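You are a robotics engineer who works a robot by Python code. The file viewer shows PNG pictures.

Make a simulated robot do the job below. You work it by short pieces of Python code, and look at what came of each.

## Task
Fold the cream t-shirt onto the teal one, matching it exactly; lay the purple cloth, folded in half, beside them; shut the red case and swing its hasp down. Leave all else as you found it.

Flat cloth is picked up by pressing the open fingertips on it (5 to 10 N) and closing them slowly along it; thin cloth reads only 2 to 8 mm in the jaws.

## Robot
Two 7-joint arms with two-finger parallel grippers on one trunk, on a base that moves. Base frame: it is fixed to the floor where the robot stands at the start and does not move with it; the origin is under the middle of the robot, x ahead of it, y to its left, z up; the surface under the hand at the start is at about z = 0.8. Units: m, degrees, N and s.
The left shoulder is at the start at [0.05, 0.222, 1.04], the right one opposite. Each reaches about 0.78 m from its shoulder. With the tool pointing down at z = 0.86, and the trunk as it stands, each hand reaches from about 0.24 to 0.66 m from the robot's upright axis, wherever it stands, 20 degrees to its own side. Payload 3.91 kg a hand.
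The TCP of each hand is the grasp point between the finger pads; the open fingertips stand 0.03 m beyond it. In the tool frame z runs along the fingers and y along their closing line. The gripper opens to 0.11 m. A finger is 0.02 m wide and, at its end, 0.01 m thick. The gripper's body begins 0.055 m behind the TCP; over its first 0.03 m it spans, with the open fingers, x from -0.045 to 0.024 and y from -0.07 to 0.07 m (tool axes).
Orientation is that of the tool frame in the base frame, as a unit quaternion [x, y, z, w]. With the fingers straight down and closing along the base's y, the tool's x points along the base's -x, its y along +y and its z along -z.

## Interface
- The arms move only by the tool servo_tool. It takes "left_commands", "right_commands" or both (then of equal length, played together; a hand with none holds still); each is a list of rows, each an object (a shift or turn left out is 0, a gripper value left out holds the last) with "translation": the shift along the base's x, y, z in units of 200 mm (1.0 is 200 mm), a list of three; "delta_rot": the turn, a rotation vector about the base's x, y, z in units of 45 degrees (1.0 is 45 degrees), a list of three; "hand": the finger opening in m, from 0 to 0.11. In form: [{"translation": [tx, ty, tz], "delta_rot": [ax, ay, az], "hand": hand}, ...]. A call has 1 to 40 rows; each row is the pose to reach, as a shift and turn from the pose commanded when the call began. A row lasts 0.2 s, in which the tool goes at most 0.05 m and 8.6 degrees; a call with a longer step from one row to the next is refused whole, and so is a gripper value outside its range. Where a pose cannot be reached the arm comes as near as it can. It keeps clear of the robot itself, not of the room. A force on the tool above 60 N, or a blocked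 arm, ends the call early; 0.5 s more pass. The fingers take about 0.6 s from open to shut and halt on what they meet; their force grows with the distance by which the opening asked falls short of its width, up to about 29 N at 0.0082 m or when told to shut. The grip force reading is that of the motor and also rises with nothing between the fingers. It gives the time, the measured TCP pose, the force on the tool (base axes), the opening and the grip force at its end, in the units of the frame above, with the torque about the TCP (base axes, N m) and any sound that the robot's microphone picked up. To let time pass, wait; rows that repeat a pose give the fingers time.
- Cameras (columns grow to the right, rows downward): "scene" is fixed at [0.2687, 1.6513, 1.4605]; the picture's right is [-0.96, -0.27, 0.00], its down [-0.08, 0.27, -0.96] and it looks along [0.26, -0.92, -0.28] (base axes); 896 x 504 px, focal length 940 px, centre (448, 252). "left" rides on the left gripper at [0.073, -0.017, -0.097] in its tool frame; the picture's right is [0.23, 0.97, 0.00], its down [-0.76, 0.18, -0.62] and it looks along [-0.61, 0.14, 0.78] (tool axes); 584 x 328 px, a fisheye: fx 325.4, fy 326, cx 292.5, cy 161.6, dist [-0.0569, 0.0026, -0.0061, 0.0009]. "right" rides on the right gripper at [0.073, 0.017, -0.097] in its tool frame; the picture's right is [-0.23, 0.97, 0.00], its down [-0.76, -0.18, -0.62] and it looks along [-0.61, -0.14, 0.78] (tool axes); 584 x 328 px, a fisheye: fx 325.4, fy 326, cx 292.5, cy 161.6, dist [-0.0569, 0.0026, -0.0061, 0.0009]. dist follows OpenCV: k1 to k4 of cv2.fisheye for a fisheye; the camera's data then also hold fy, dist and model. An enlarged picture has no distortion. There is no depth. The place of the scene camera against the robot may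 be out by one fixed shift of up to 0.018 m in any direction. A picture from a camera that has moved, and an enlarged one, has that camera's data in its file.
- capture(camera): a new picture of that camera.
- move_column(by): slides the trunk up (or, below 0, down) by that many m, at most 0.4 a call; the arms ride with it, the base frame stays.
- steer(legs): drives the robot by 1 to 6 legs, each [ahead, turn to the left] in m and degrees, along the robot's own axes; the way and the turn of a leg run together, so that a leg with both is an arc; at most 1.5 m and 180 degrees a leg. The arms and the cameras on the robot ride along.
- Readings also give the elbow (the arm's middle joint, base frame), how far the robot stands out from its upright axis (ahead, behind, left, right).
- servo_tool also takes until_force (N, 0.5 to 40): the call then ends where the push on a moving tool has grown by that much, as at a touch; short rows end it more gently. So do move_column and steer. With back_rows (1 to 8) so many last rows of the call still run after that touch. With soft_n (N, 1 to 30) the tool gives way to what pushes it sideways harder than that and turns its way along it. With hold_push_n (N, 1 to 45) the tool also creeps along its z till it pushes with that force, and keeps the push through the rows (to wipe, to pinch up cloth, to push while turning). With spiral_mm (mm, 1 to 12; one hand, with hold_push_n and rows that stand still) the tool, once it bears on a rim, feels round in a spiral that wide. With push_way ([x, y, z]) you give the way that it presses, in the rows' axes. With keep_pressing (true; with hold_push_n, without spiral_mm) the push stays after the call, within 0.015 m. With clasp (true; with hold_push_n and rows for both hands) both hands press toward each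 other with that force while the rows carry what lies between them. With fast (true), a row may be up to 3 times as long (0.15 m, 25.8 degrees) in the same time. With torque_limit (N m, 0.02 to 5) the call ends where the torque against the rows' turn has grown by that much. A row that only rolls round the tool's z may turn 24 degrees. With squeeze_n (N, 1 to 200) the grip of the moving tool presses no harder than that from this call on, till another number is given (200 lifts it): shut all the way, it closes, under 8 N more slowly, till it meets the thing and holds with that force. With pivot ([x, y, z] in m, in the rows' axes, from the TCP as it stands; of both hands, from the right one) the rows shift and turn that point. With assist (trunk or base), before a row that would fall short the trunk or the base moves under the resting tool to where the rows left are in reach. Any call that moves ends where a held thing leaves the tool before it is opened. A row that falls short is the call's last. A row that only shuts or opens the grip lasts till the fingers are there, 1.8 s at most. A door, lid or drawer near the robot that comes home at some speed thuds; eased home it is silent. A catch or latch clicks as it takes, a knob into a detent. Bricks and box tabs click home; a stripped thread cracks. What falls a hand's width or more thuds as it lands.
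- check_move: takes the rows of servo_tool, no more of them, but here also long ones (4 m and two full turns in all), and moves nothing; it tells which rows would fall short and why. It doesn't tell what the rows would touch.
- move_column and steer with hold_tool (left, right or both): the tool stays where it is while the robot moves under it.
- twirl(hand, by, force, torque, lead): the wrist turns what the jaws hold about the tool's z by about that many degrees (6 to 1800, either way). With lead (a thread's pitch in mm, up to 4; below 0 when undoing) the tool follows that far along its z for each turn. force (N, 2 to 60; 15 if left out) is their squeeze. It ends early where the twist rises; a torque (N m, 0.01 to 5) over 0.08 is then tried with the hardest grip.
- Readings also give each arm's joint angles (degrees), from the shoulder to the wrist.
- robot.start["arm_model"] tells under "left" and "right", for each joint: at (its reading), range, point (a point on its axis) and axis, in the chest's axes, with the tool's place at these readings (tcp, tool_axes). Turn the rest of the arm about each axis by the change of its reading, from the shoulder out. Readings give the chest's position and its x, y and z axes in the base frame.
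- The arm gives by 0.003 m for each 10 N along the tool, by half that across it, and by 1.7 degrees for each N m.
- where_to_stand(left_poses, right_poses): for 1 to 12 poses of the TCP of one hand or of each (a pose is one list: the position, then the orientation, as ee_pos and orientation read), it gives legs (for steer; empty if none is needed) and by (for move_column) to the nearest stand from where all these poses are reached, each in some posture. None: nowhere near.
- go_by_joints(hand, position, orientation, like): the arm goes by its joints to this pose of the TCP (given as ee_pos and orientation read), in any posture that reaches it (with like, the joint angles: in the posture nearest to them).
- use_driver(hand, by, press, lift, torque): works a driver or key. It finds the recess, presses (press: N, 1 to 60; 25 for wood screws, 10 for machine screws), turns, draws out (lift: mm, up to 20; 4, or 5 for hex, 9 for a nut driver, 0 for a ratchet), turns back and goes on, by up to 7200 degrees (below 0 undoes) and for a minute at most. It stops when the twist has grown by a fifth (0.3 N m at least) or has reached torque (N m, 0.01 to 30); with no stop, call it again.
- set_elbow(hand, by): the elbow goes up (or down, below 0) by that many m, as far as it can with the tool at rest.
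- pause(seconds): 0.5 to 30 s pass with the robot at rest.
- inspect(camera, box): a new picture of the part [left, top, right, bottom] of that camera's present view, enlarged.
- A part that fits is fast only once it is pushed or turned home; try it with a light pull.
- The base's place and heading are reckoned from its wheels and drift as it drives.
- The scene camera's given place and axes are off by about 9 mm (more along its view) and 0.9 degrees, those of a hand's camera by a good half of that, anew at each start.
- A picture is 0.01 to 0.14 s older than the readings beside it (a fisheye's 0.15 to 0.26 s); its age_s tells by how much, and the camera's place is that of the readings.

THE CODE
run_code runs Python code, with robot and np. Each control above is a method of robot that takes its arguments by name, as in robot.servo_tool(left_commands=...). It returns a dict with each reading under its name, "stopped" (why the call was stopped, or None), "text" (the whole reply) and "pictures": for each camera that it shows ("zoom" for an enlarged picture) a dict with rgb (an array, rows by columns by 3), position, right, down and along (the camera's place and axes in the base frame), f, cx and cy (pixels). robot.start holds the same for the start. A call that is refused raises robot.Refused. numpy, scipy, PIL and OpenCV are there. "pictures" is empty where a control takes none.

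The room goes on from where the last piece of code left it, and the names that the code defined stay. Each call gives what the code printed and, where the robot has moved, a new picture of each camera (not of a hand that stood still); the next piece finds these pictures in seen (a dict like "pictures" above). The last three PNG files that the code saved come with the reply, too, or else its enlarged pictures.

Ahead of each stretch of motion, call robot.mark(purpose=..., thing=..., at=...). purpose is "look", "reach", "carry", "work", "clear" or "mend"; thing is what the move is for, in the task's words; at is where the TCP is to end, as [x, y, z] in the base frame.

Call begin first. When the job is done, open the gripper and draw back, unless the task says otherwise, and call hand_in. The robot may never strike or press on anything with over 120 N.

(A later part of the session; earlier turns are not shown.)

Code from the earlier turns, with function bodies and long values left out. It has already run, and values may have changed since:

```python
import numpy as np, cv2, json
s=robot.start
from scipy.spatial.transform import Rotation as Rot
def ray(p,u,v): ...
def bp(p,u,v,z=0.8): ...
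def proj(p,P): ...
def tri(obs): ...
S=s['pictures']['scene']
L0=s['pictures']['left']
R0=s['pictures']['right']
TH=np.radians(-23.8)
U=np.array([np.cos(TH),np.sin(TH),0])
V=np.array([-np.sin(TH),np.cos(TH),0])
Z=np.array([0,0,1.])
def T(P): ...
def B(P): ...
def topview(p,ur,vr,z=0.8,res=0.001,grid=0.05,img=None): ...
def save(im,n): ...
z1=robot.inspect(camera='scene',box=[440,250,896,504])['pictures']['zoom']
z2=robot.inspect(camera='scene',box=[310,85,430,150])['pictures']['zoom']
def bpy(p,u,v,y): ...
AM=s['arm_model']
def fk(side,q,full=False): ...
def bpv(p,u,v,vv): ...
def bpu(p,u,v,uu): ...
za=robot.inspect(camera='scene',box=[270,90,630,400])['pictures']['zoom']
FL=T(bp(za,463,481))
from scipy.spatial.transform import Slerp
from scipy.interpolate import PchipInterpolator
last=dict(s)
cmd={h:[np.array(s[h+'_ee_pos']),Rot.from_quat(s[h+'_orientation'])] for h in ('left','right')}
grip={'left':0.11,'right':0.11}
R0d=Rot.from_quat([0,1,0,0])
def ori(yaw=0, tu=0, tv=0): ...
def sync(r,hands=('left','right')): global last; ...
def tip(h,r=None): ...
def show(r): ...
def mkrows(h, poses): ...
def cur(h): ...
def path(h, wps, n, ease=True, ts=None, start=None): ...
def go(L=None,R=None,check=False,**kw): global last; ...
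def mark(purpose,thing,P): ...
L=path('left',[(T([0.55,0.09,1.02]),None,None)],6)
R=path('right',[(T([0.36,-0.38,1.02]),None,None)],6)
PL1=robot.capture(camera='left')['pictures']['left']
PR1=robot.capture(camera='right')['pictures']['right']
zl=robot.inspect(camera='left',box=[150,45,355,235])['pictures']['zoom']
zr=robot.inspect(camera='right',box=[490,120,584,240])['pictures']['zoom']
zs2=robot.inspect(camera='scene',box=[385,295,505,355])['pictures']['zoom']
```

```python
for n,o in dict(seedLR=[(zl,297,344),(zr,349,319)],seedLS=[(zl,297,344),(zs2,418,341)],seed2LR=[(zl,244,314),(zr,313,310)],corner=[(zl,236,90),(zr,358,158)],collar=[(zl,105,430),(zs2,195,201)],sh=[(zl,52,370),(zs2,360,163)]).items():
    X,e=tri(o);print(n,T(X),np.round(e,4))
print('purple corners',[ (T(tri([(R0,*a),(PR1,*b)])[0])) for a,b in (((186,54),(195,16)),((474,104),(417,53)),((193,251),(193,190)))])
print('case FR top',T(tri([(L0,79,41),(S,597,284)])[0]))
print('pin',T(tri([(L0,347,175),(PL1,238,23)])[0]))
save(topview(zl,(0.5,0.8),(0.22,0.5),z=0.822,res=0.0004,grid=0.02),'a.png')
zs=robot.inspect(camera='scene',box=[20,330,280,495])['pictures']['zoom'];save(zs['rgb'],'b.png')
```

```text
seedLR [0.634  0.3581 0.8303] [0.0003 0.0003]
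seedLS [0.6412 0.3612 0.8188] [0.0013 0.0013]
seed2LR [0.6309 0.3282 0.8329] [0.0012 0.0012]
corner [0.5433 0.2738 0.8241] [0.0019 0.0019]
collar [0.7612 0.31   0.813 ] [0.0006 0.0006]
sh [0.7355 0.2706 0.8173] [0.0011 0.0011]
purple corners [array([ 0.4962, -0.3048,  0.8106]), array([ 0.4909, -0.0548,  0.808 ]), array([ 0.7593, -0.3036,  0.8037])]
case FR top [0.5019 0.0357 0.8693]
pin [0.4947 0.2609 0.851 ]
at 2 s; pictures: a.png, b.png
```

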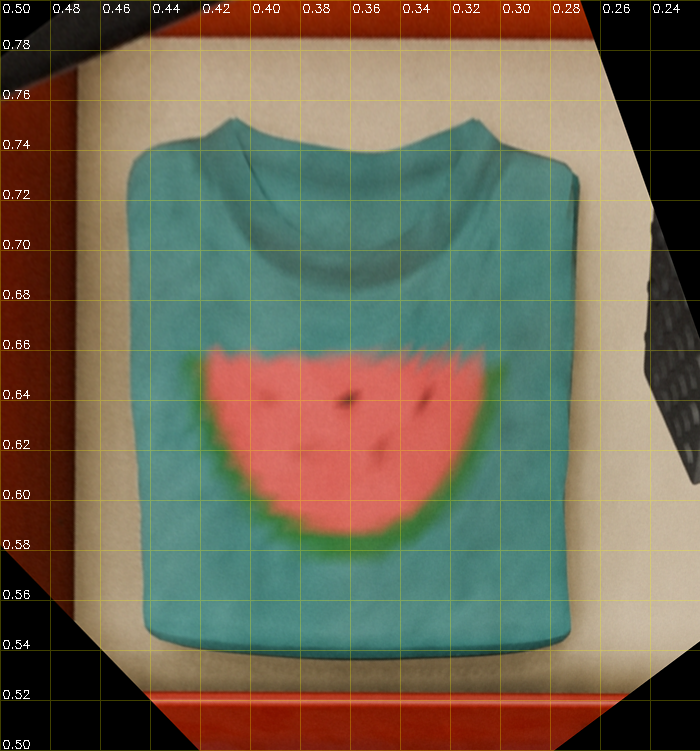

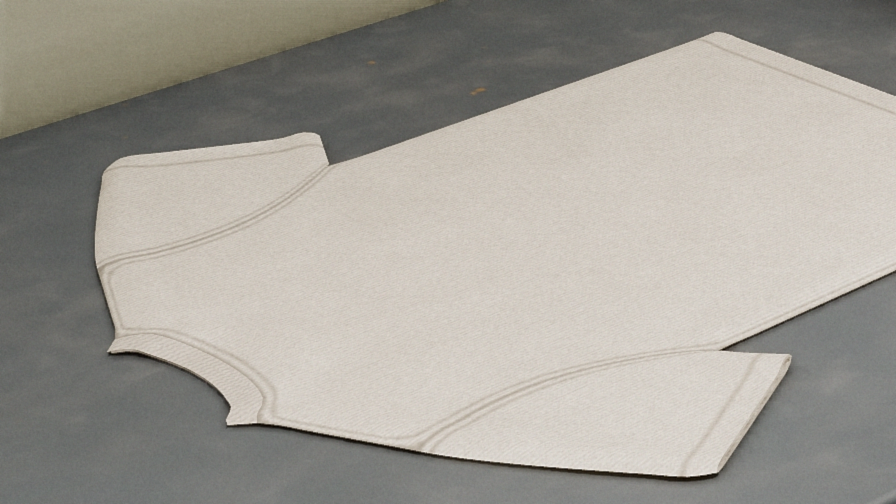

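```python
from scipy.optimize import fsolve
def basepose(r=None):
    r=r or last
    x,y,h=r['robot x, y, heading'];p=T([x,y,0]);return np.array([p[0],p[1],h-np.degrees(TH)])
def simlegs(p,legs):
    p=np.array(p,float)
    for d,a in legs:
        h=np.radians(p[2]);ar=np.radians(a)
        c=d if abs(ar)<1e-6 else 2*d/ar*np.sin(ar/2)
        p=p+[c*np.cos(h+ar/2),c*np.sin(h+ar/2),a]
    return p
p0=basepose();goal=[0.2,0.75,0]
f=lambda x:[[0.12,x[0]],[x[1],0],[0.12,goal[2]-p0[2]-x[0]]]
x=fsolve(lambda x:simlegs(p0,f(x))[:2]-goal[:2],[60,0.6]);legs=[[float(a),float(b)] for a,b in f(x)];print(legs)
def drive(legs,**kw):
    global last
    r=robot.steer(legs=legs,**kw);last={**last,**r};sync(last);show(last)
    print(' | '.join(l for l in r['text'].split('\n') if not any(l.startswith(k) for k in ('left_','right_','clock','trunk travel','robot x','chest'))))
    return r
mark('reach','cream t-shirt',[0.75,0.84,1.05])
r=drive(legs)
def cap(c): return robot.capture(camera=c)['pictures'][c]
PL2=cap('left');PR2=cap('right')
save(topview(PR2,(0.42,0.9),(0.0,0.7),z=0.8,res=0.0008),'a.png')
save(topview(PL2,(0.55,1.15),(0.5,1.2),z=0.802,res=0.0008),'b.png')
```

```text
[[0.12, 61.38126107465842], [0.5868492424835909, 0.0], [0.12, -84.98126107465842]]
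stopped: None t 11.3 base [0.1853 0.7447] 2.7 chest z 1.0398
left tcp [0.7292 0.8607 1.0502] tip [0.7292 0.8607 1.0202] zdir [ 0.  0. -1.] F [ 3.4 -0.2 -0.5] w 0.11 gf 0.1 q [109.7, 8.9, -84.6, 46.2, -81.3, 109.4, -140.2] elb [0.5  1.01 1.14]
right tcp [0.5609 0.3819 1.0502] tip [0.5609 0.3819 1.0202] zdir [ 0.  0. -1.] F [1.3 0.3 0.9] w 0.11 gf 0.0 q [-7.2, 121.7, 22.9, 101.6, 123.8, -95.9, 21.9] elb [0.29 0.28 1.2 ]
stands out: [0.6, 0.29, 0.31, 0.54]
at 11 s; pictures: scene, right, left, a.png, b.png
```

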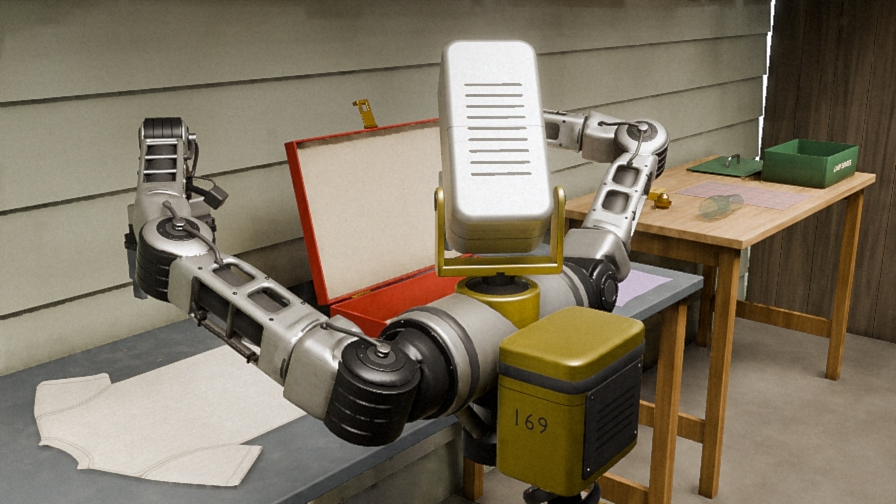

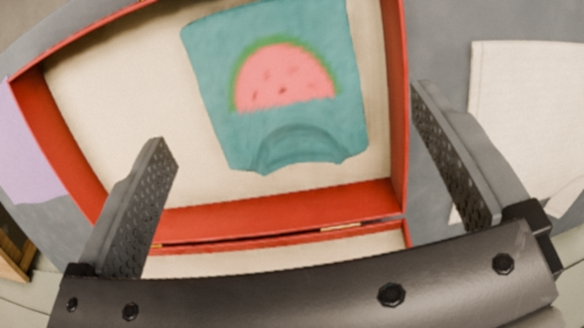

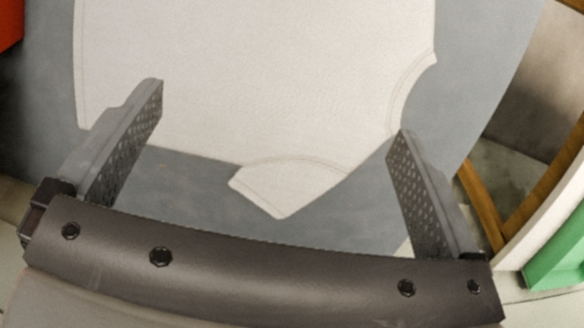

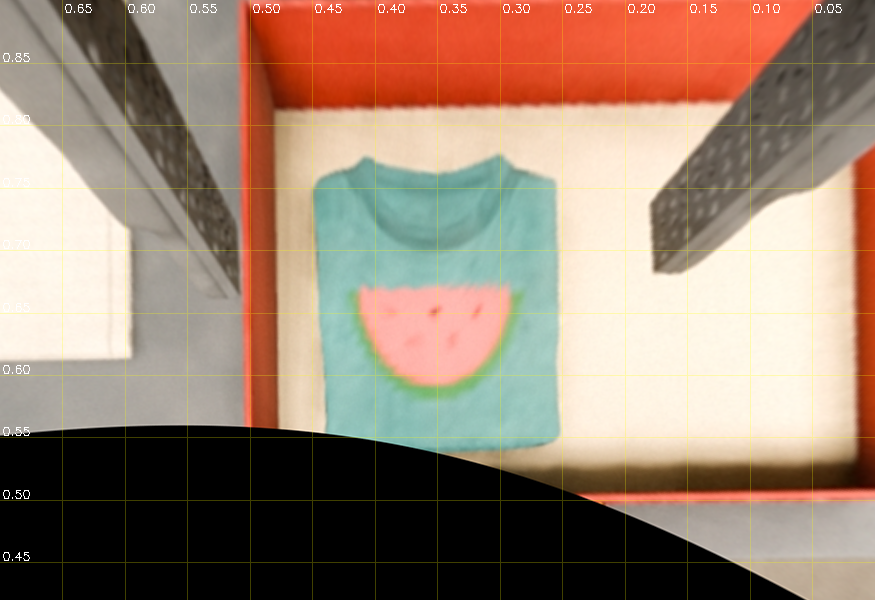

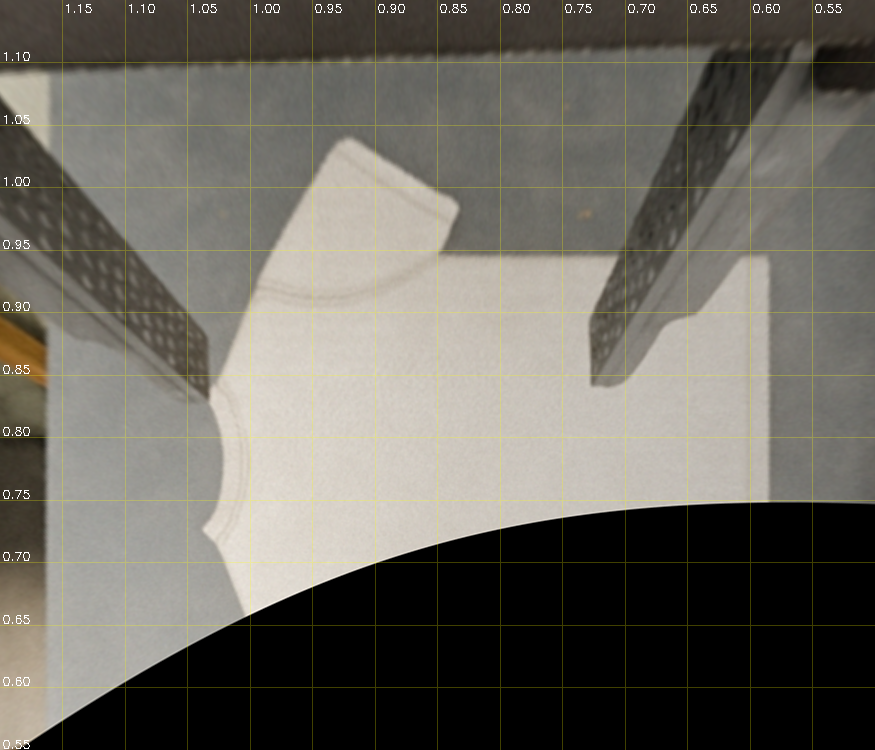

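```python
zr2=robot.inspect(camera='right',box=[170,0,380,190])['pictures']['zoom']
save(topview(zr2,(0.5,0.8),(0.22,0.5),z=0.822,res=0.0004,grid=0.02),'a.png')
L=[([0.62,0.89,0.95],ori(60),0.06),([0.54,0.92,0.85],ori(90),0.045),([0.54,0.92,0.80],ori(90),0.045),([0.42,0.92,0.82],ori(90),0),([0.55,0.92,0.93],ori(90,-10),0),([0.70,0.92,0.82],ori(90,-25),0)]
R=[([0.60,0.58,0.97],ori(5,10),0.06),([0.622,0.615,0.85],ori(0,20),0.04),([0.622,0.615,0.80],ori(0,20),0.04),([0.50,0.63,0.82],ori(0,10),0),([0.57,0.63,0.87],ori(0,-20),0),([0.64,0.63,0.82],ori(0,-50),0)]
r=go(L,R,check=True)
```

```text
left hand would fall short: row 4 (row 4: joint 4 at its end (1 is at the shoulder); short by 0.018 m and 0.0 degrees; another posture of the arm reaches the last pose; with assist the robot looks for a place from which the rows are in reach)
right hand would fall short: row 5, 6 (row 5: joint 1, 2 at its end (1 is at the shoulder); short by 0.003 m and 1.0 degrees; no clear posture reaches the last pose from here; it does with the base 0.1 m ahead and 0.0 to the left; it does with the tool turned by [2.0, -12.0, -8.0] degrees about the base axes; with assist the robot looks for a place from which the rows are in reach)
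at 11 s; pictures: scene, a.png
```

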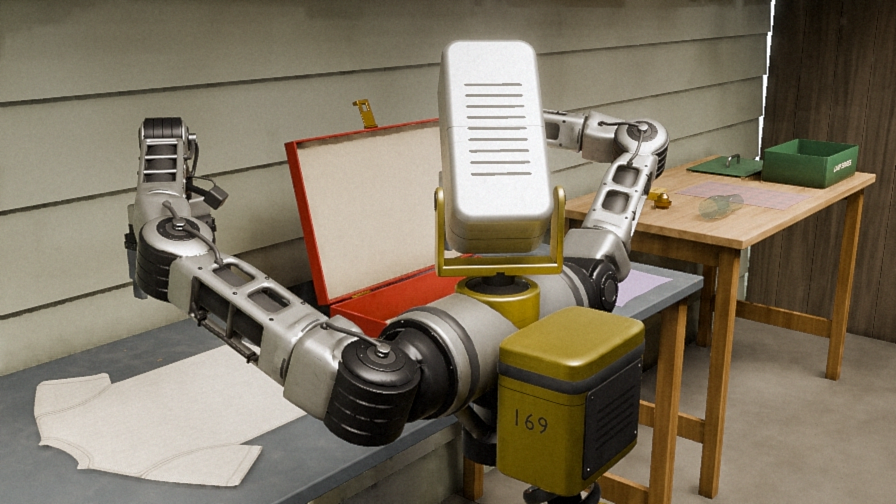

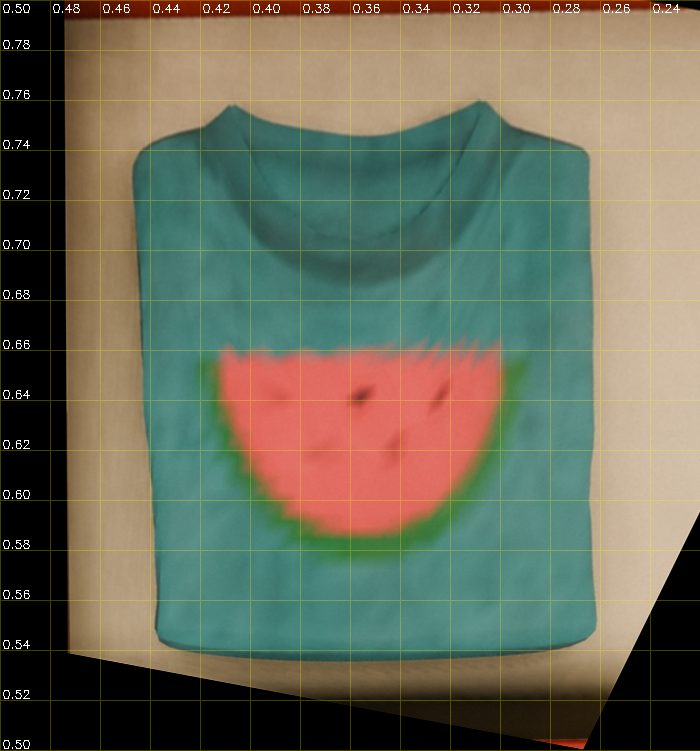

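```python
from scipy.optimize import least_squares
def chest_frame(base=None,cz=None):
    base=basepose() if base is None else base
    cz=last['chest position'][2] if cz is None else cz
    Rc=Rot.from_rotvec(Z*(TH+np.radians(base[2]))).as_matrix()
    return B([base[0],base[1],cz]),Rc
def ik(side,P,R,q0,base=None,cz=None,w=2e-5,elbz=None):
    c,Rc=chest_frame(base,cz)
    p=Rc.T@(B(P)-R.apply([0,0,0.03])-c);A=Rc.T@R.as_matrix()
    rg=np.array(AM[side]['range']);lo=rg[:,0]+2;hi=rg[:,1]-2
    q0=np.clip(np.array(q0,float),lo+1e-3,hi-1e-3)
    def res(q):
        X,M,pts=fk(side,q,True)
        e=[X-p,0.2*Rot.from_matrix(M@A.T).as_rotvec(),w*(q-q0)]
        if elbz is not None: e.append([0.03*(pts[3][2]+c[2]-elbz)])
        return np.concatenate(e)
    o=least_squares(res,q0,bounds=(lo,hi),max_nfev=60)
    X,M,pts=fk(side,o.x,True)
    return o.x,np.linalg.norm(X-p),np.degrees(Rot.from_matrix(M@A.T).magnitude()),T(pts@Rc.T+c)
def trace(side,wps,q0,**kw):
    q=q0
    for P,R,g in wps:
        q,e,a,pts=ik(side,P,R,q,**kw)
        print(np.round(P,3),q.round(0),'err %.3f %.1f'%(e,a),'elb',pts[3].round(2),'wr',pts[5].round(2))
    return q
print('now');trace('right',R,last['right_joint angles'])
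print('other');trace('right',R,[80,40,-70,100,90,-90,30],elbz=1.05)
print('left');trace('left',L,last['left_joint angles'])
```

```text
now
[0.6  0.58 0.97] [-26. 145.  40. 114. 126. -67.  49.] err 0.000 0.0 elb [0.38 0.37 1.26] wr [0.56 0.58 1.19]
[0.622 0.615 0.85 ] [-50. 145.  48. 123.  88. -57.  85.] err 0.000 0.0 elb [0.46 0.38 1.19] wr [0.55 0.62 1.06]
[0.622 0.615 0.8  ] [-60. 145.  48. 123.  77. -56.  91.] err 0.000 0.0 elb [0.48 0.38 1.16] wr [0.55 0.62 1.01]
[0.5  0.63 0.82] [-55. 145.  54. 140.  88. -62. 101.] err 0.000 0.0 elb [0.47 0.38 1.18] wr [0.46 0.63 1.04]
[0.57 0.63 0.87] [-64. 145.  63. 101. 127. -84.  58.] err 0.008 2.2 elb [0.49 0.38 1.14] wr [0.64 0.62 1.08]
[0.64 0.63 0.82] [-64. 145.  47.  87. 145. -83.  39.] err 0.083 22.7 elb [0.49 0.38 1.14] wr [0.7  0.54 1.03]
other
[0.6  0.58 0.97] [  92.   45.  -62.  114.   94. -113.   66.] err 0.000 0.0 elb [0.48 0.34 1.06] wr [0.56 0.58 1.19]
[0.622 0.615 0.85 ] [ 91.  46. -88. 123.  73. -89.  80.] err 0.000 0.0 elb [0.48 0.34 1.04] wr [0.55 0.62 1.06]
[0.622 0.615 0.8  ] [  93.   45. -100.  123.   67.  -79.   83.] err 0.000 0.0 elb [0.48 0.34 1.05] wr [0.55 0.62 1.01]
[0.5  0.63 0.82] [ 93.  44. -94. 140.  80. -89.  98.] err 0.000 0.0 elb [0.48 0.34 1.05] wr [0.46 0.63 1.04]
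[0.57 0.63 0.87] [  92.   36.  -86.   98.  111. -103.   68.] err 0.000 0.0 elb [0.51 0.38 1.05] wr [0.65 0.63 1.08]
[0.64 0.63 0.82] [  97.    2. -145.   36.  160. -113.   22.] err 0.004 1.6 elb [0.54 0.54 1.06] wr [0.8  0.63 0.96]
left
[0.62 0.89 0.95] [108.  33. -90.  95. -74.  99. -59.] err 0.000 0.0 elb [0.46 1.13 1.12] wr [0.62 0.89 1.17]
[0.54 0.92 0.85] [101.  48. -96. 122. -83.  88. -19.] err 0.000 0.0 elb [0.43 1.19 1.08] wr [0.54 0.92 1.07]
[0.54 0.92 0.8 ] [  95.   47. -100.  122.  -90.   83.  -19.] err 0.000 0.0 elb [0.43 1.18 1.06] wr [0.54 0.92 1.02]
[0.42 0.92 0.82] [ 97.  52. -97. 142. -85.  87.  -3.] err 0.014 3.9 elb [0.41 1.2  1.06] wr [0.45 0.91 1.04]
[0.55 0.92 0.93] [105.  42. -88. 107. -67. 103. -25.] err 0.000 0.0 elb [0.44 1.16 1.1 ] wr [0.59 0.92 1.15]
[0.7  0.92 0.82] [ 90.   9. -97.  35. -75. 109. -66.] err 0.000 0.0 elb [0.52 1.01 1.04] wr [0.79 0.92 1.02]
at 11 s; pictures: none, as the robot has not moved
```

```python
Pg=np.array([0.60,0.61,0.94]);Rg=ori(0,15)
qg,e,a,pts=ik('right',Pg,Rg,[92,45,-70,114,90,-105,70],elbz=1.08);print(qg,e,a)
def jpath(side,qa,qb,n=10):
    c,Rc=chest_frame()
    for t in np.linspace(0,1,n+1):
        X,M,pts=fk(side,np.array(qa)*(1-t)+np.array(qb)*t,True)
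        print(T(Rc@(X+M[:,2]*0.03)+c).round(3),T(Rc@M[:,2]).round(2),'elb',T(Rc@pts[3]+c).round(2))
jpath('right',last['right_joint angles'],qg)
```

```text
[  98.5124   44.9372  -76.1873  119.6673   90.3768 -100.9455   76.792 ] 1.432438992899615e-06 0.00036796144568673544
[0.563 0.382 1.02 ] [ 0.  0. -1.] elb [0.3  0.28 1.2 ]
[0.548 0.352 1.002] [ 0.03  0.06 -1.  ] elb [0.27 0.26 1.17]
[0.54  0.342 0.976] [ 0.05  0.14 -0.99] elb [0.26 0.24 1.13]
[0.541 0.35  0.949] [ 0.05  0.21 -0.98] elb [0.26 0.23 1.09]
[0.549 0.373 0.926] [ 0.05  0.27 -0.96] elb [0.28 0.23 1.05]
[0.562 0.409 0.91 ] [ 0.05  0.31 -0.95] elb [0.3  0.23 1.02]
[0.576 0.452 0.904] [ 0.04  0.31 -0.95] elb [0.34 0.24 1.01]
[0.588 0.498 0.907] [ 0.05  0.28 -0.96] elb [0.38 0.26 1.  ]
[0.595 0.542 0.915] [ 0.08  0.22 -0.97] elb [0.42 0.28 1.02]
[0.598 0.581 0.927] [ 0.15  0.12 -0.98] elb [0.45 0.31 1.04]
[0.6  0.61 0.94] [ 0.26 -0.   -0.97] elb [0.48 0.34 1.08]
at 11 s; pictures: none, as the robot has not moved
```

```python
Pg=np.array([0.59,0.61,0.985]);Rg=ori(0,15)
qg,e,a,pts=ik('right',Pg,Rg,qg,elbz=1.11);print(qg,e,a)
jpath('right',last['right_joint angles'],qg,6)
def byjoints(h,P,R,like=None):
    global last
    kw=dict(hand=h,position=(B(P)-R.apply([0,0,0.03])).tolist(),orientation=R.as_quat().tolist())
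    if like is not None: kw['like']=[float(x) for x in like]
    r=robot.go_by_joints(**kw);last={**last,**r};sync(last,(h,));show(last);return r
mark('reach','cream t-shirt',[0.615,0.615,0.88])
byjoints('right',Pg,Rg,qg)
L=path('left',[([0.60,0.895,0.95],ori(60),0.07),([0.54,0.92,0.85],ori(90),0.045)],12)
R=path('right',[([0.608,0.615,0.85],ori(0,20),0.04)],12)
c=go(L,R,check=True)
if 'every row' in c['text']:
    go(L,R)
    PL3=cap('left');PR3=cap('right')
    save(topview(PL3,(0.42,0.72),(0.80,1.1),z=0.803,res=0.0005,grid=0.02),'a.png')
    save(topview(PR3,(0.52,0.82),(0.48,0.78),z=0.803,res=0.0005,grid=0.02),'b.png')
```

```text
[ 106.4421   44.1135  -76.0095  117.4204   97.7859 -103.4568   76.8868] 4.2243647471701163e-07 0.0002552205200397689
[0.563 0.382 1.02 ] [ 0.  0. -1.] elb [0.3  0.28 1.2 ]
[0.541 0.346 0.993] [ 0.05  0.14 -0.99] elb [0.26 0.24 1.14]
[0.543 0.362 0.956] [ 0.07  0.28 -0.96] elb [0.26 0.23 1.07]
[0.563 0.417 0.935] [ 0.06  0.36 -0.93] elb [0.31 0.23 1.02]
[0.583 0.491 0.939] [ 0.05  0.35 -0.94] elb [0.37 0.26 1.01]
[0.591 0.561 0.959] [ 0.1   0.22 -0.97] elb [0.43 0.29 1.04]
[0.59  0.61  0.985] [ 0.26 -0.   -0.97] elb [0.47 0.34 1.11]
stopped: None t 15.5 base [0.1854 0.7448] 2.7 chest z 1.0397
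left tcp [0.7293 0.8604 1.0501] tip [0.7293 0.8604 1.0201] zdir [ 0.  0. -1.] F [2.6 1.1 0.5] w 0.11 gf 0.2 q [109.7, 8.8, -84.5, 46.2, -81.4, 109.5, -140.2] elb [0.5  1.01 1.14]
right tcp [0.5822 0.61   1.0141] tip [0.59   0.61   0.9851] zdir [ 0.26 -0.   -0.97] F [ 0.4 -0.2  1.1] w 0.11 gf 0.1 q [107.0, 44.1, -76.7, 117.1, 98.0, -103.0, 76.6] elb [0.47 0.34 1.11]
every row is in reach
Traceback (most recent call last):
  File "code13", line 16, in <module>
    go(L,R)
    ~~^^^^^
  File "code6", line 55, in go
    r=robot.servo_tool(**a,**kw)
Refused: row 5 steps farther than a row can; nothing moved
at 16 s; pictures: scene, right
```

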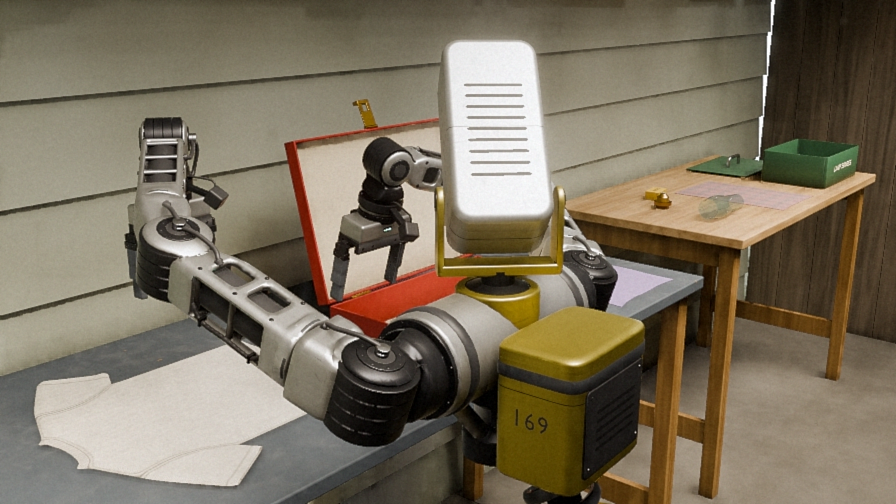

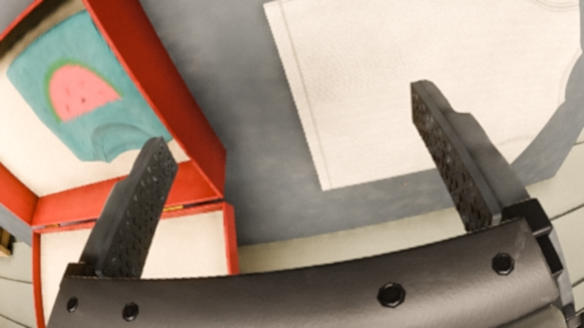

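```python
PR3a=cap('right')
def okrows(h,ps):
    prev=cur(h)
    for p in ps:
        a=B(p[0])-p[1].apply([0,0,0.03]);b=B(prev[0])-prev[1].apply([0,0,0.03])
        if np.linalg.norm(a-b)>0.049 or (p[1]*prev[1].inv()).magnitude()>np.radians(8.5): return False
        prev=p
    return True
def plan(Lw=None,Rw=None,n=3,ts=None,ease=True):
    while n<=40:
        L=path('left',Lw,n,ease,ts) if Lw else None;R=path('right',Rw,n,ease,ts) if Rw else None
        if (not L or okrows('left',L)) and (not R or okrows('right',R)): return L,R
        n+=1
    raise Exception('too long')
def move(Lw=None,Rw=None,n=3,ts=None,ease=True,**kw):
    L,R=plan(Lw,Rw,n,ts,ease)
    c=go(L,R,check=True)
    if 'every row is in reach' not in c['text']: raise Exception('not in reach')
    return go(L,R,**kw)
move([([0.60,0.895,0.95],ori(60),0.07),([0.54,0.92,0.85],ori(90),0.045)],[([0.608,0.615,0.85],ori(0,20),0.04)])
PL3=cap('left');PR3=cap('right')
save(topview(PL3,(0.42,0.72),(0.80,1.1),z=0.803,res=0.0005,grid=0.02),'a.png')
save(topview(PR3,(0.52,0.82),(0.48,0.78),z=0.803,res=0.0005,grid=0.02),'b.png')
save(topview(PR3a,(0.52,1.1),(0.48,1.1),z=0.803,res=0.001,grid=0.05),'c.png')
```

```text
every row is in reach
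stopped: None t 19.3 base [0.1854 0.7448] 2.7 chest z 1.0388
left tcp [0.5398 0.9202 0.8796] tip [0.5399 0.9202 0.8496] zdir [ 0.  0. -1.] F [ 1.2 -1.8  0.7] w 0.0441 gf 0.0 q [107.0, 47.0, -103.0, 121.6, -80.4, 83.7, -20.0] elb [0.42 1.18 1.1 ]
right tcp [0.5976 0.6152 0.8778] tip [0.6079 0.6151 0.8496] zdir [ 0.34 -0.   -0.94] F [2.1 0.3 2.7] w 0.0403 gf 0.0 q [92.2, 46.5, -88.6, 125.8, 73.1, -88.8, 82.1] elb [0.47 0.33 1.05]
left joints allow a turn about the tool's z of: [150.0, -190.0] | right joints allow a turn about the tool's z of: [90.0, -250.0]
at 19 s; pictures: scene, right, left, a.png, b.png, c.png
```

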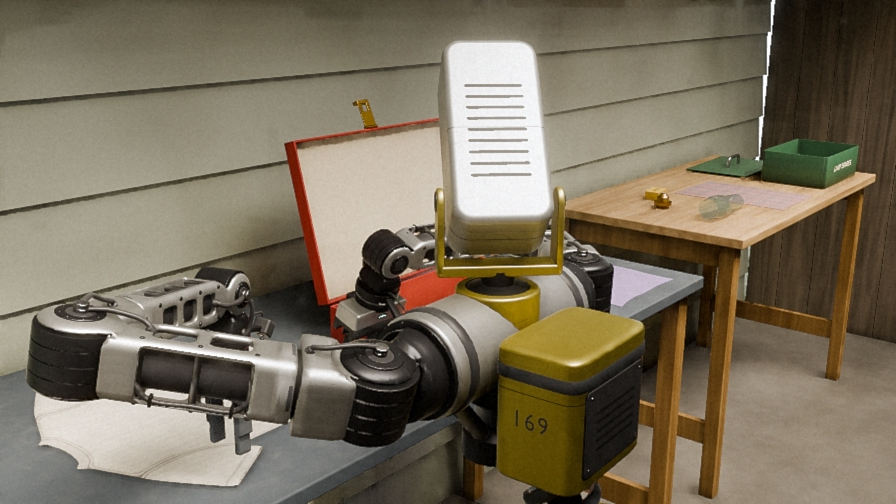

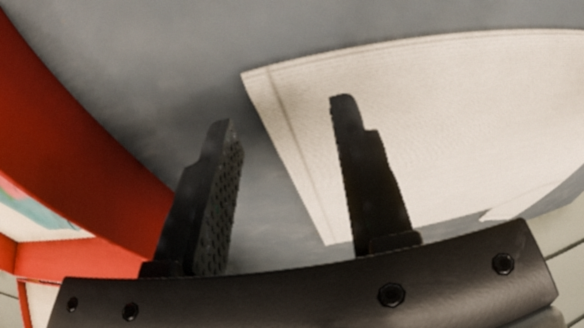

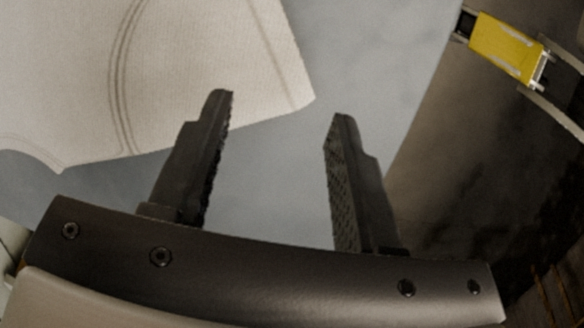

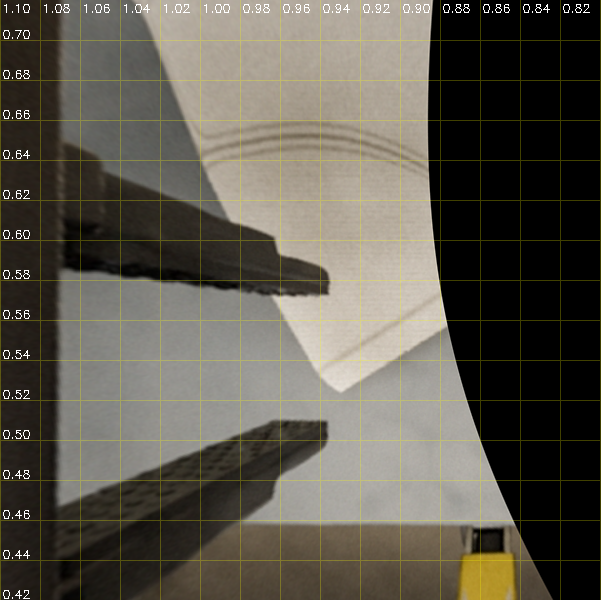

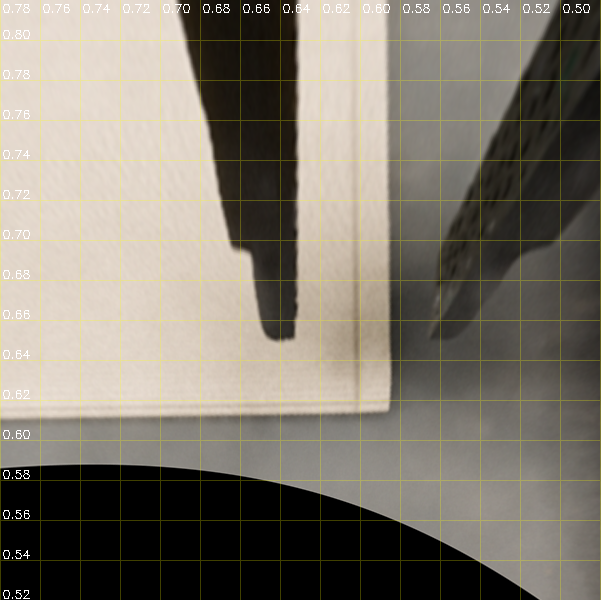

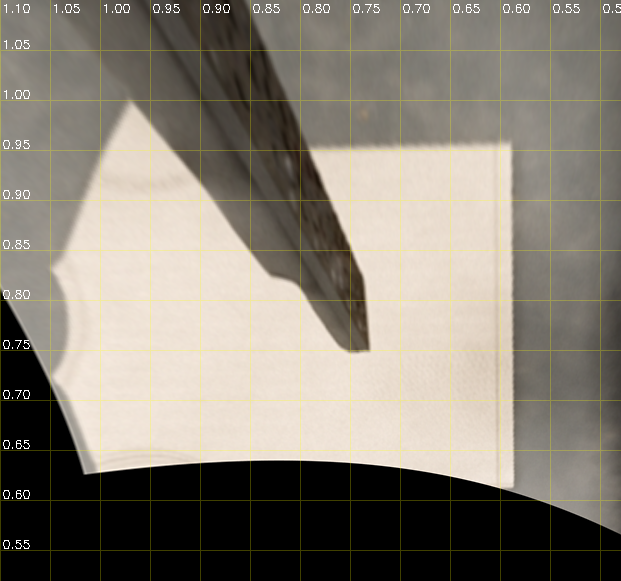

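```python
def tool(h,r=None):
    r=r or last
    return np.array(r[h+'_ee_pos']),Rot.from_quat(r[h+'_orientation'])
def draw_tips(h,p,r=None,scale=1):
    r=r or last
    P,R=tool(h,r);w=r[h+'_grip_width'];im=p['rgb'].copy()
    for sy in (-1,1):
        c=np.array([[0.01,sy*w/2,0.03],[-0.01,sy*w/2,0.03],[-0.01,sy*(w/2+0.01),0.03],[0.01,sy*(w/2+0.01),0.03]])
        uv=proj(p,P+R.apply(c));cv2.polylines(im,[np.round(uv).astype(np.int32)],True,(0,255,0),1)
    return im
def zoom(c,box): return robot.inspect(camera=c,box=box)['pictures']['zoom']
zl3=zoom('left',[195,50,375,200]);zr3=zoom('right',[195,50,375,200])
def gam(im,g=0.6): return (255*(im/255.)**g).astype(np.uint8)
save(gam(draw_tips('left',zl3)),'a.png');save(gam(draw_tips('right',zr3)),'b.png')
im=np.vstack([gam(draw_tips('left',L0,s)),gam(draw_tips('right',R0,s))]);save(cv2.resize(im,None,fx=2,fy=2,interpolation=cv2.INTER_CUBIC),'c.png')
last3=dict(last)
```

```text
at 19 s; pictures: a.png, b.png, c.png
```

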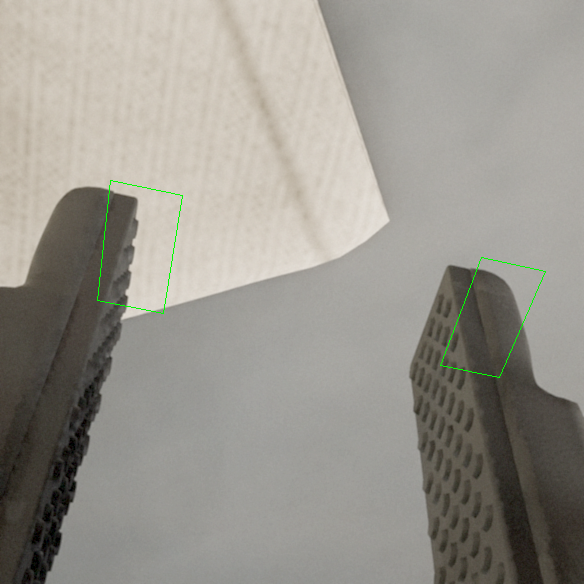

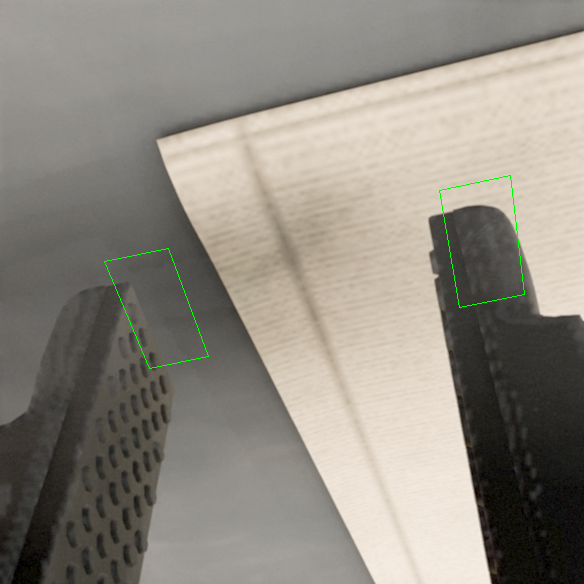

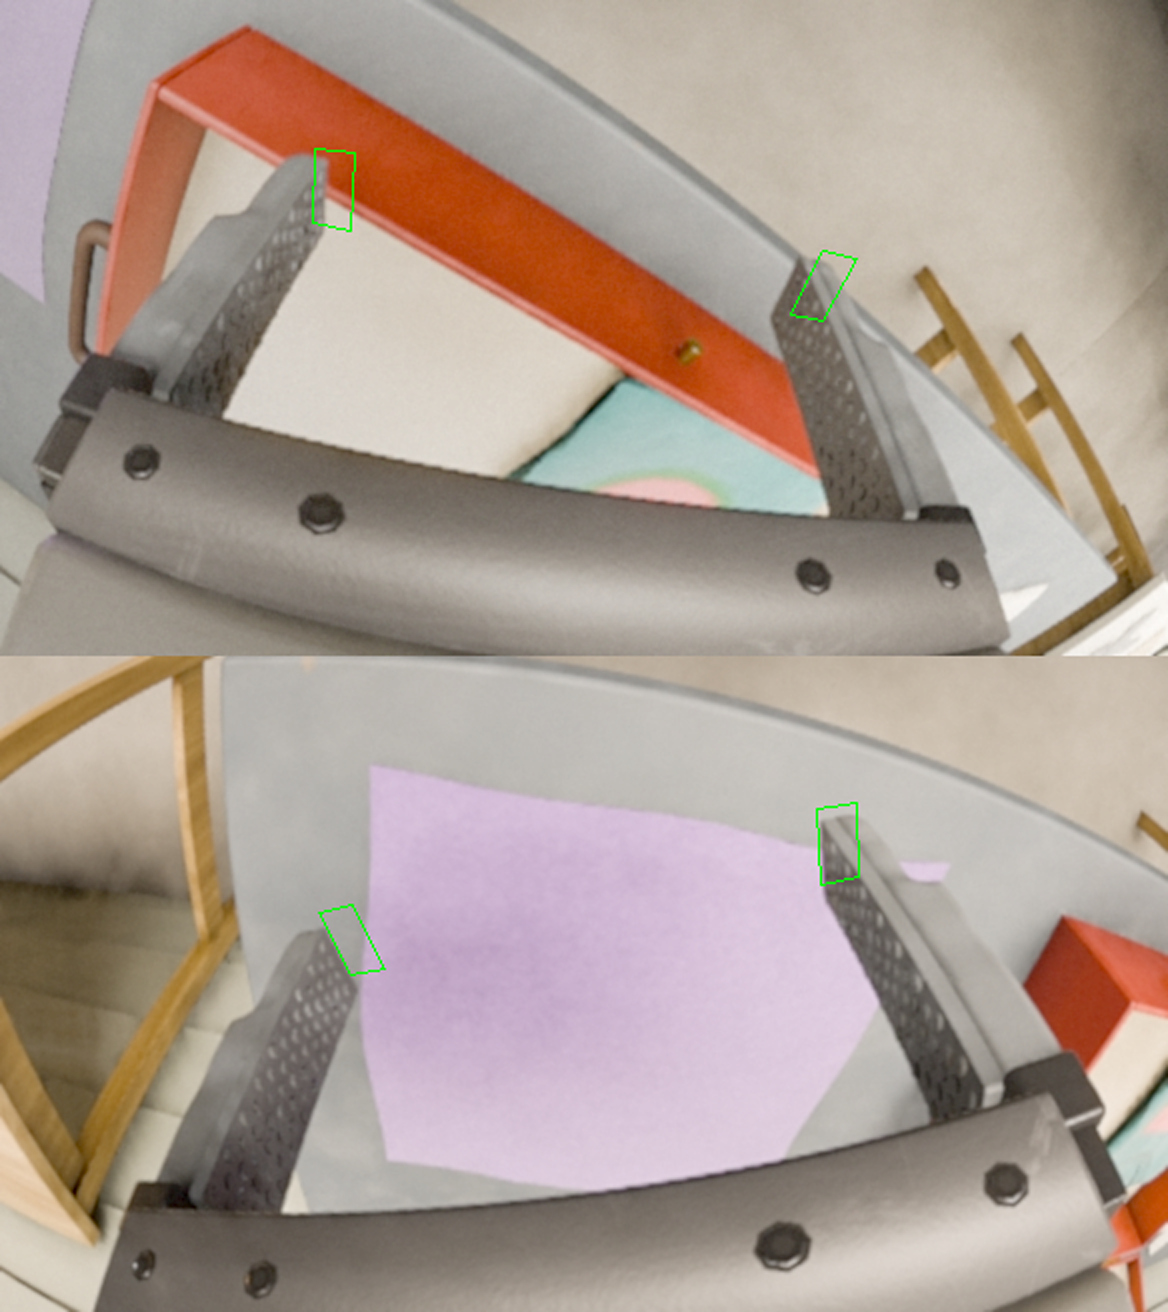

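```python
CAL={'left':np.zeros(6),'right':np.zeros(6)}
def fix(h,p,r=None,c=None):
    c=CAL[h] if c is None else c
    P,R=tool(h,r);q=dict(p);dR=Rot.from_rotvec(R.apply(c[3:6]))
    q['position']=p['position']+R.apply(c[:3])
    for k in ('right','down','along'): q[k]=dR.apply(p[k])
    return q
obsC={'left':[(zl3,last3,-1,1,137,198),(zl3,last3,1,1,448,266),(zl3,last3,1,-1,410,373),(L0,s,-1,1,163.2,79.8),(L0,s,-1,-1,161.8,115.3),(L0,s,1,1,401.2,128.3),(L0,s,1,-1,385.2,158.3)],
'right':[(zr3,last3,-1,1,129,282),(zr3,last3,-1,-1,173,388),(zr3,last3,1,1,429,217),(R0,s,-1,1,162.2,136.3),(R0,s,-1,-1,178.7,166.3),(R0,s,1,1,410.3,82.7),(R0,s,1,-1,411.2,120.3)]}
for h in CAL:
    def res(c):
        e=[]
        for p,r,sy,sx,u,v in obsC[h]:
            P,R=tool(h,r);X=P+R.apply([sx*0.01,sy*(r[h+'_grip_width']/2+c[6]),0.03])
            e+=list((proj(fix(h,p,r,c),X)[0]-[u,v])/p['f']*325/0.6)
        return np.r_[e,c[:3]/0.004,c[3:6]/np.radians(0.4),c[6]/0.002]
    o=least_squares(res,np.zeros(7),x_scale=0.001);CAL[h]=o.x[:6];print(h,o.x[:3],np.degrees(o.x[3:6]),o.x[6],o.fun.round(1))
def cap(c):
    p=robot.capture(camera=c)['pictures'][c]
    return p if c=='scene' else fix(c,p)
def zoom(c,box):
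    p=robot.inspect(camera=c,box=box)['pictures']['zoom']
    return p if c=='scene' else fix(c,p)
a=fix('left',zl3);b=fix('right',zr3)
for z in (0.8,0.804): print(z,'sleeve tip',T(bp(a,389,221,z)),'sleeve corner2',T(bp(a,340,259,z)),'hem corner',T(bp(b,157,140,z)))
save(topview(fix('left',PL3),(0.42,0.72),(0.80,1.1),z=0.803,res=0.0005,grid=0.02),'a.png')
save(topview(fix('right',PR3),(0.52,1.0),(0.48,0.96),z=0.803,res=0.0007,grid=0.02),'b.png')
```

```text
left [0.0025 0.0041 0.0005] [-0.3055 -0.1789 -0.5055] 0.0010995878937828396 [-1.6  1.1  0.2  0.2 -0.6 -0.1  0.8 -2.1  1.1  1.4  0.2 -1.9  0.6  1.3  0.6  1.   0.1 -0.8 -0.4 -1.3  0.5]
right [0.0003 0.0029 0.0084] [-0.3068 -0.3771  0.2187] 0.001543795196104689 [-0.9 -0.5  0.   1.3  1.2 -0.8 -0.  -2.   1.2  1.4 -1.4 -0.9  0.1  1.9  0.1  0.7  2.1 -0.8 -0.9  0.5  0.8]
0.8 sleeve tip [0.5172 0.9293 0.8   ] sleeve corner2 [0.5245 0.9399 0.8   ] hem corner [0.6149 0.5915 0.8   ]
0.804 sleeve tip [0.518  0.9273 0.804 ] sleeve corner2 [0.5252 0.9377 0.804 ] hem corner [0.6115 0.5928 0.804 ]
at 19 s; pictures: a.png, b.png
```

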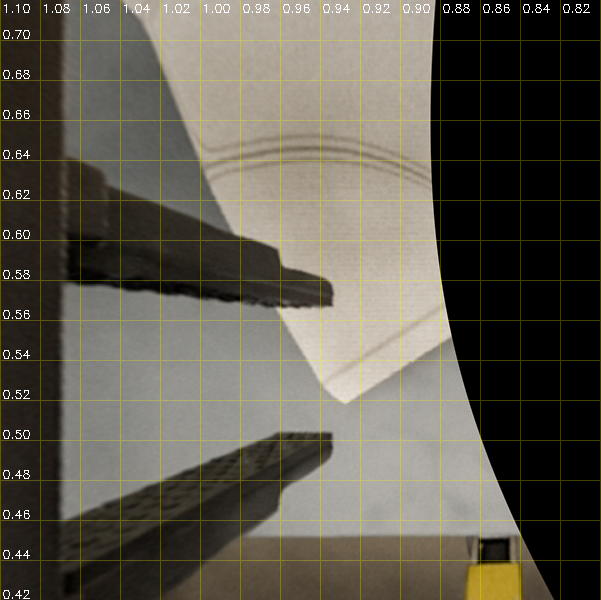

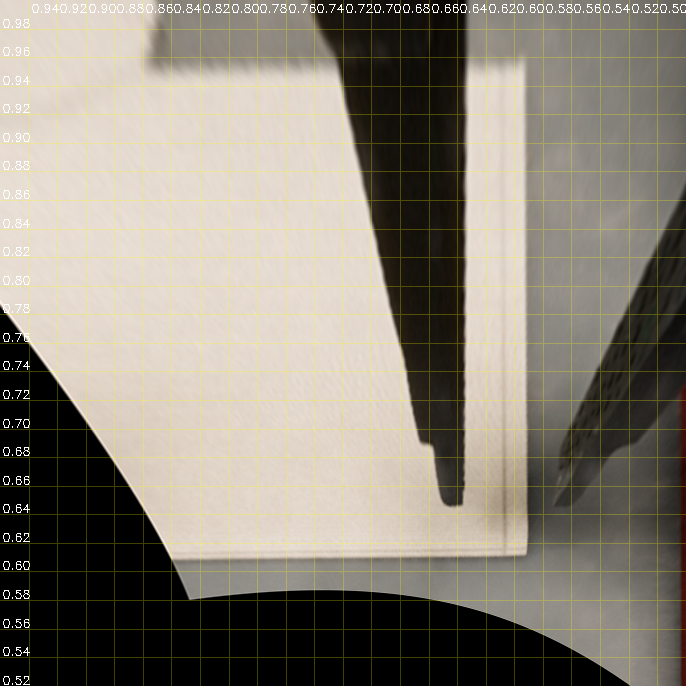

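```python
mark('reach','cream t-shirt',[0.551,0.927,0.83])
move([([0.551,0.927,0.812],ori(90),None)],[([0.627,0.621,0.815],ori(0,15),None)],n=4)
def still(h,n,g=None):
    P,R,_=cur(h);return [(P,R,g)]*n
mark('work','cream t-shirt',[0.551,0.927,0.83])
r=go(still('left',6),still('right',6),hold_push_n=8,push_way=[0,0,-1])
```

```text
every row is in reach
stopped: None t 20.6 base [0.1854 0.7448] 2.7 chest z 1.0388
left tcp [0.5511 0.9274 0.8418] tip [0.5511 0.9274 0.8118] zdir [ 0.  0. -1.] F [1.  0.1 0.5] w 0.0441 gf 0.1 q [102.2, 47.1, -105.6, 119.5, -86.0, 80.2, -21.9] elb [0.43 1.18 1.08]
right tcp [0.6194 0.621  0.8436] tip [0.6272 0.621  0.8146] zdir [ 0.26  0.   -0.97] F [ 0.6 -0.3  1.8] w 0.0403 gf 0.1 q [88.1, 43.5, -90.1, 117.2, 73.4, -85.7, 76.9] elb [0.48 0.35 1.03]
left joints allow a turn about the tool's z of: [150.0, -190.0] | right joints allow a turn about the tool's z of: [100.0, -250.0]
stopped: None t 22.1 base [0.1854 0.7448] 2.7 chest z 1.0389
left tcp [0.5512 0.927  0.8323] tip [0.5513 0.9269 0.8023] zdir [ 0. -0. -1.] F [0.2 2.  9.7] w 0.0441 gf 0.1 q [100.9, 47.0, -106.1, 119.3, -87.4, 79.2, -21.7] elb [0.43 1.18 1.07]
right tcp [0.6185 0.6208 0.8351] tip [0.6264 0.6209 0.8062] zdir [ 0.26  0.   -0.96] F [0.4 0.5 1.5] w 0.0403 gf 0.0 q [87.0, 43.5, -90.7, 117.2, 72.1, -84.9, 77.2] elb [0.48 0.35 1.03]
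left joints allow a turn about the tool's z of: [150.0, -190.0] | right joints allow a turn about the tool's z of: [100.0, -250.0]
at 22 s; pictures: scene, right, left
```

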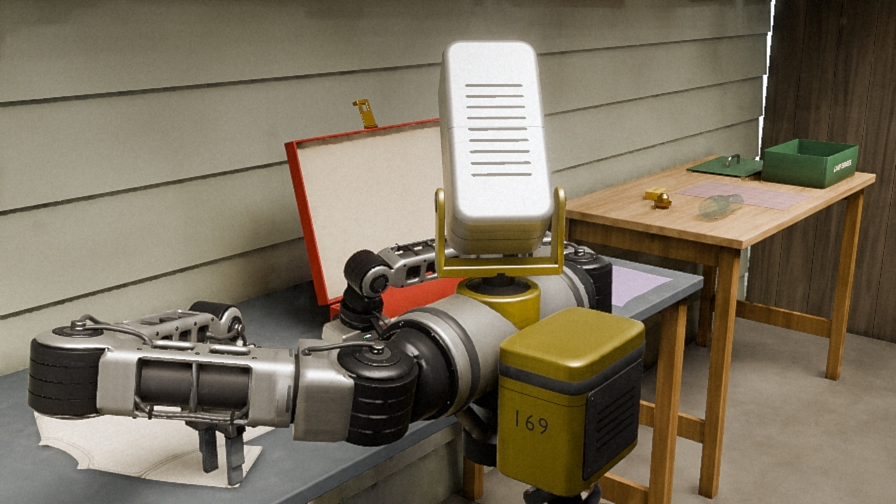

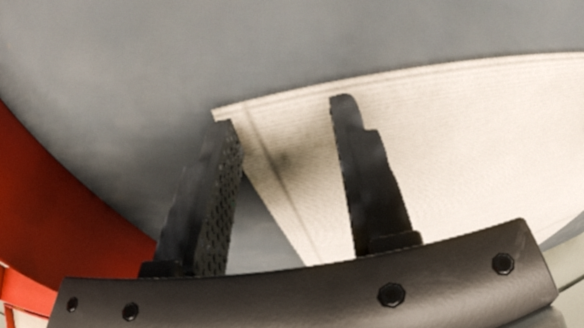

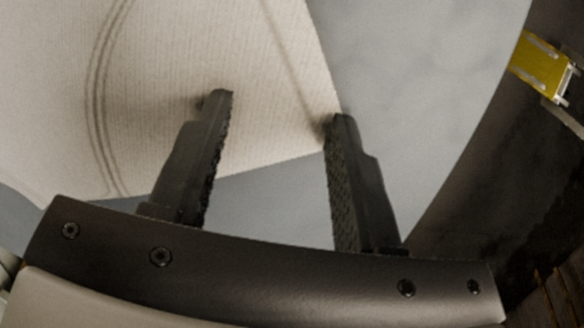

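```python
def closing(h,shift,n0=4,n=8,n1=2):
    P,R,_=cur(h);w=last[h+'_grip_width'];o=[(P,R,None)]*n0
    for i in range(1,n+1): o.append((P+np.array(shift)*i/n,R,w*(1-i/n)))
    return o+[(o[-1][0],R,0.0)]*n1
r=go(closing('left',[0.017,0,0]),closing('right',[0,0.015,0]),hold_push_n=8,push_way=[0,0,-1])
save(gam(zoom('left',[170,20,400,220])['rgb'],0.8),'a.png');save(gam(zoom('right',[170,20,400,220])['rgb'],0.9),'b.png')
```

```text
stopped: None t 25.1 base [0.1854 0.7448] 2.7 chest z 1.0388
left tcp [0.5673 0.9261 0.8322] tip [0.5672 0.926  0.8022] zdir [-0. -0. -1.] F [-1.2  0.   8.3] w 0.0032 gf 28.7 q [100.3, 45.3, -105.6, 115.1, -86.6, 79.5, -24.2] elb [0.44 1.18 1.07]
right tcp [0.6193 0.6359 0.8334] tip [0.6271 0.6358 0.8044] zdir [ 0.26 -0.   -0.97] F [ 0.1 -0.9  6.6] w 0.0049 gf 5.3 q [86.6, 40.4, -90.6, 115.7, 71.7, -85.7, 78.9] elb [0.49 0.36 1.03]
left joints allow a turn about the tool's z of: [140.0, -190.0] | right joints allow a turn about the tool's z of: [110.0, -250.0]
at 25 s; pictures: scene, right, left, a.png, b.png
```

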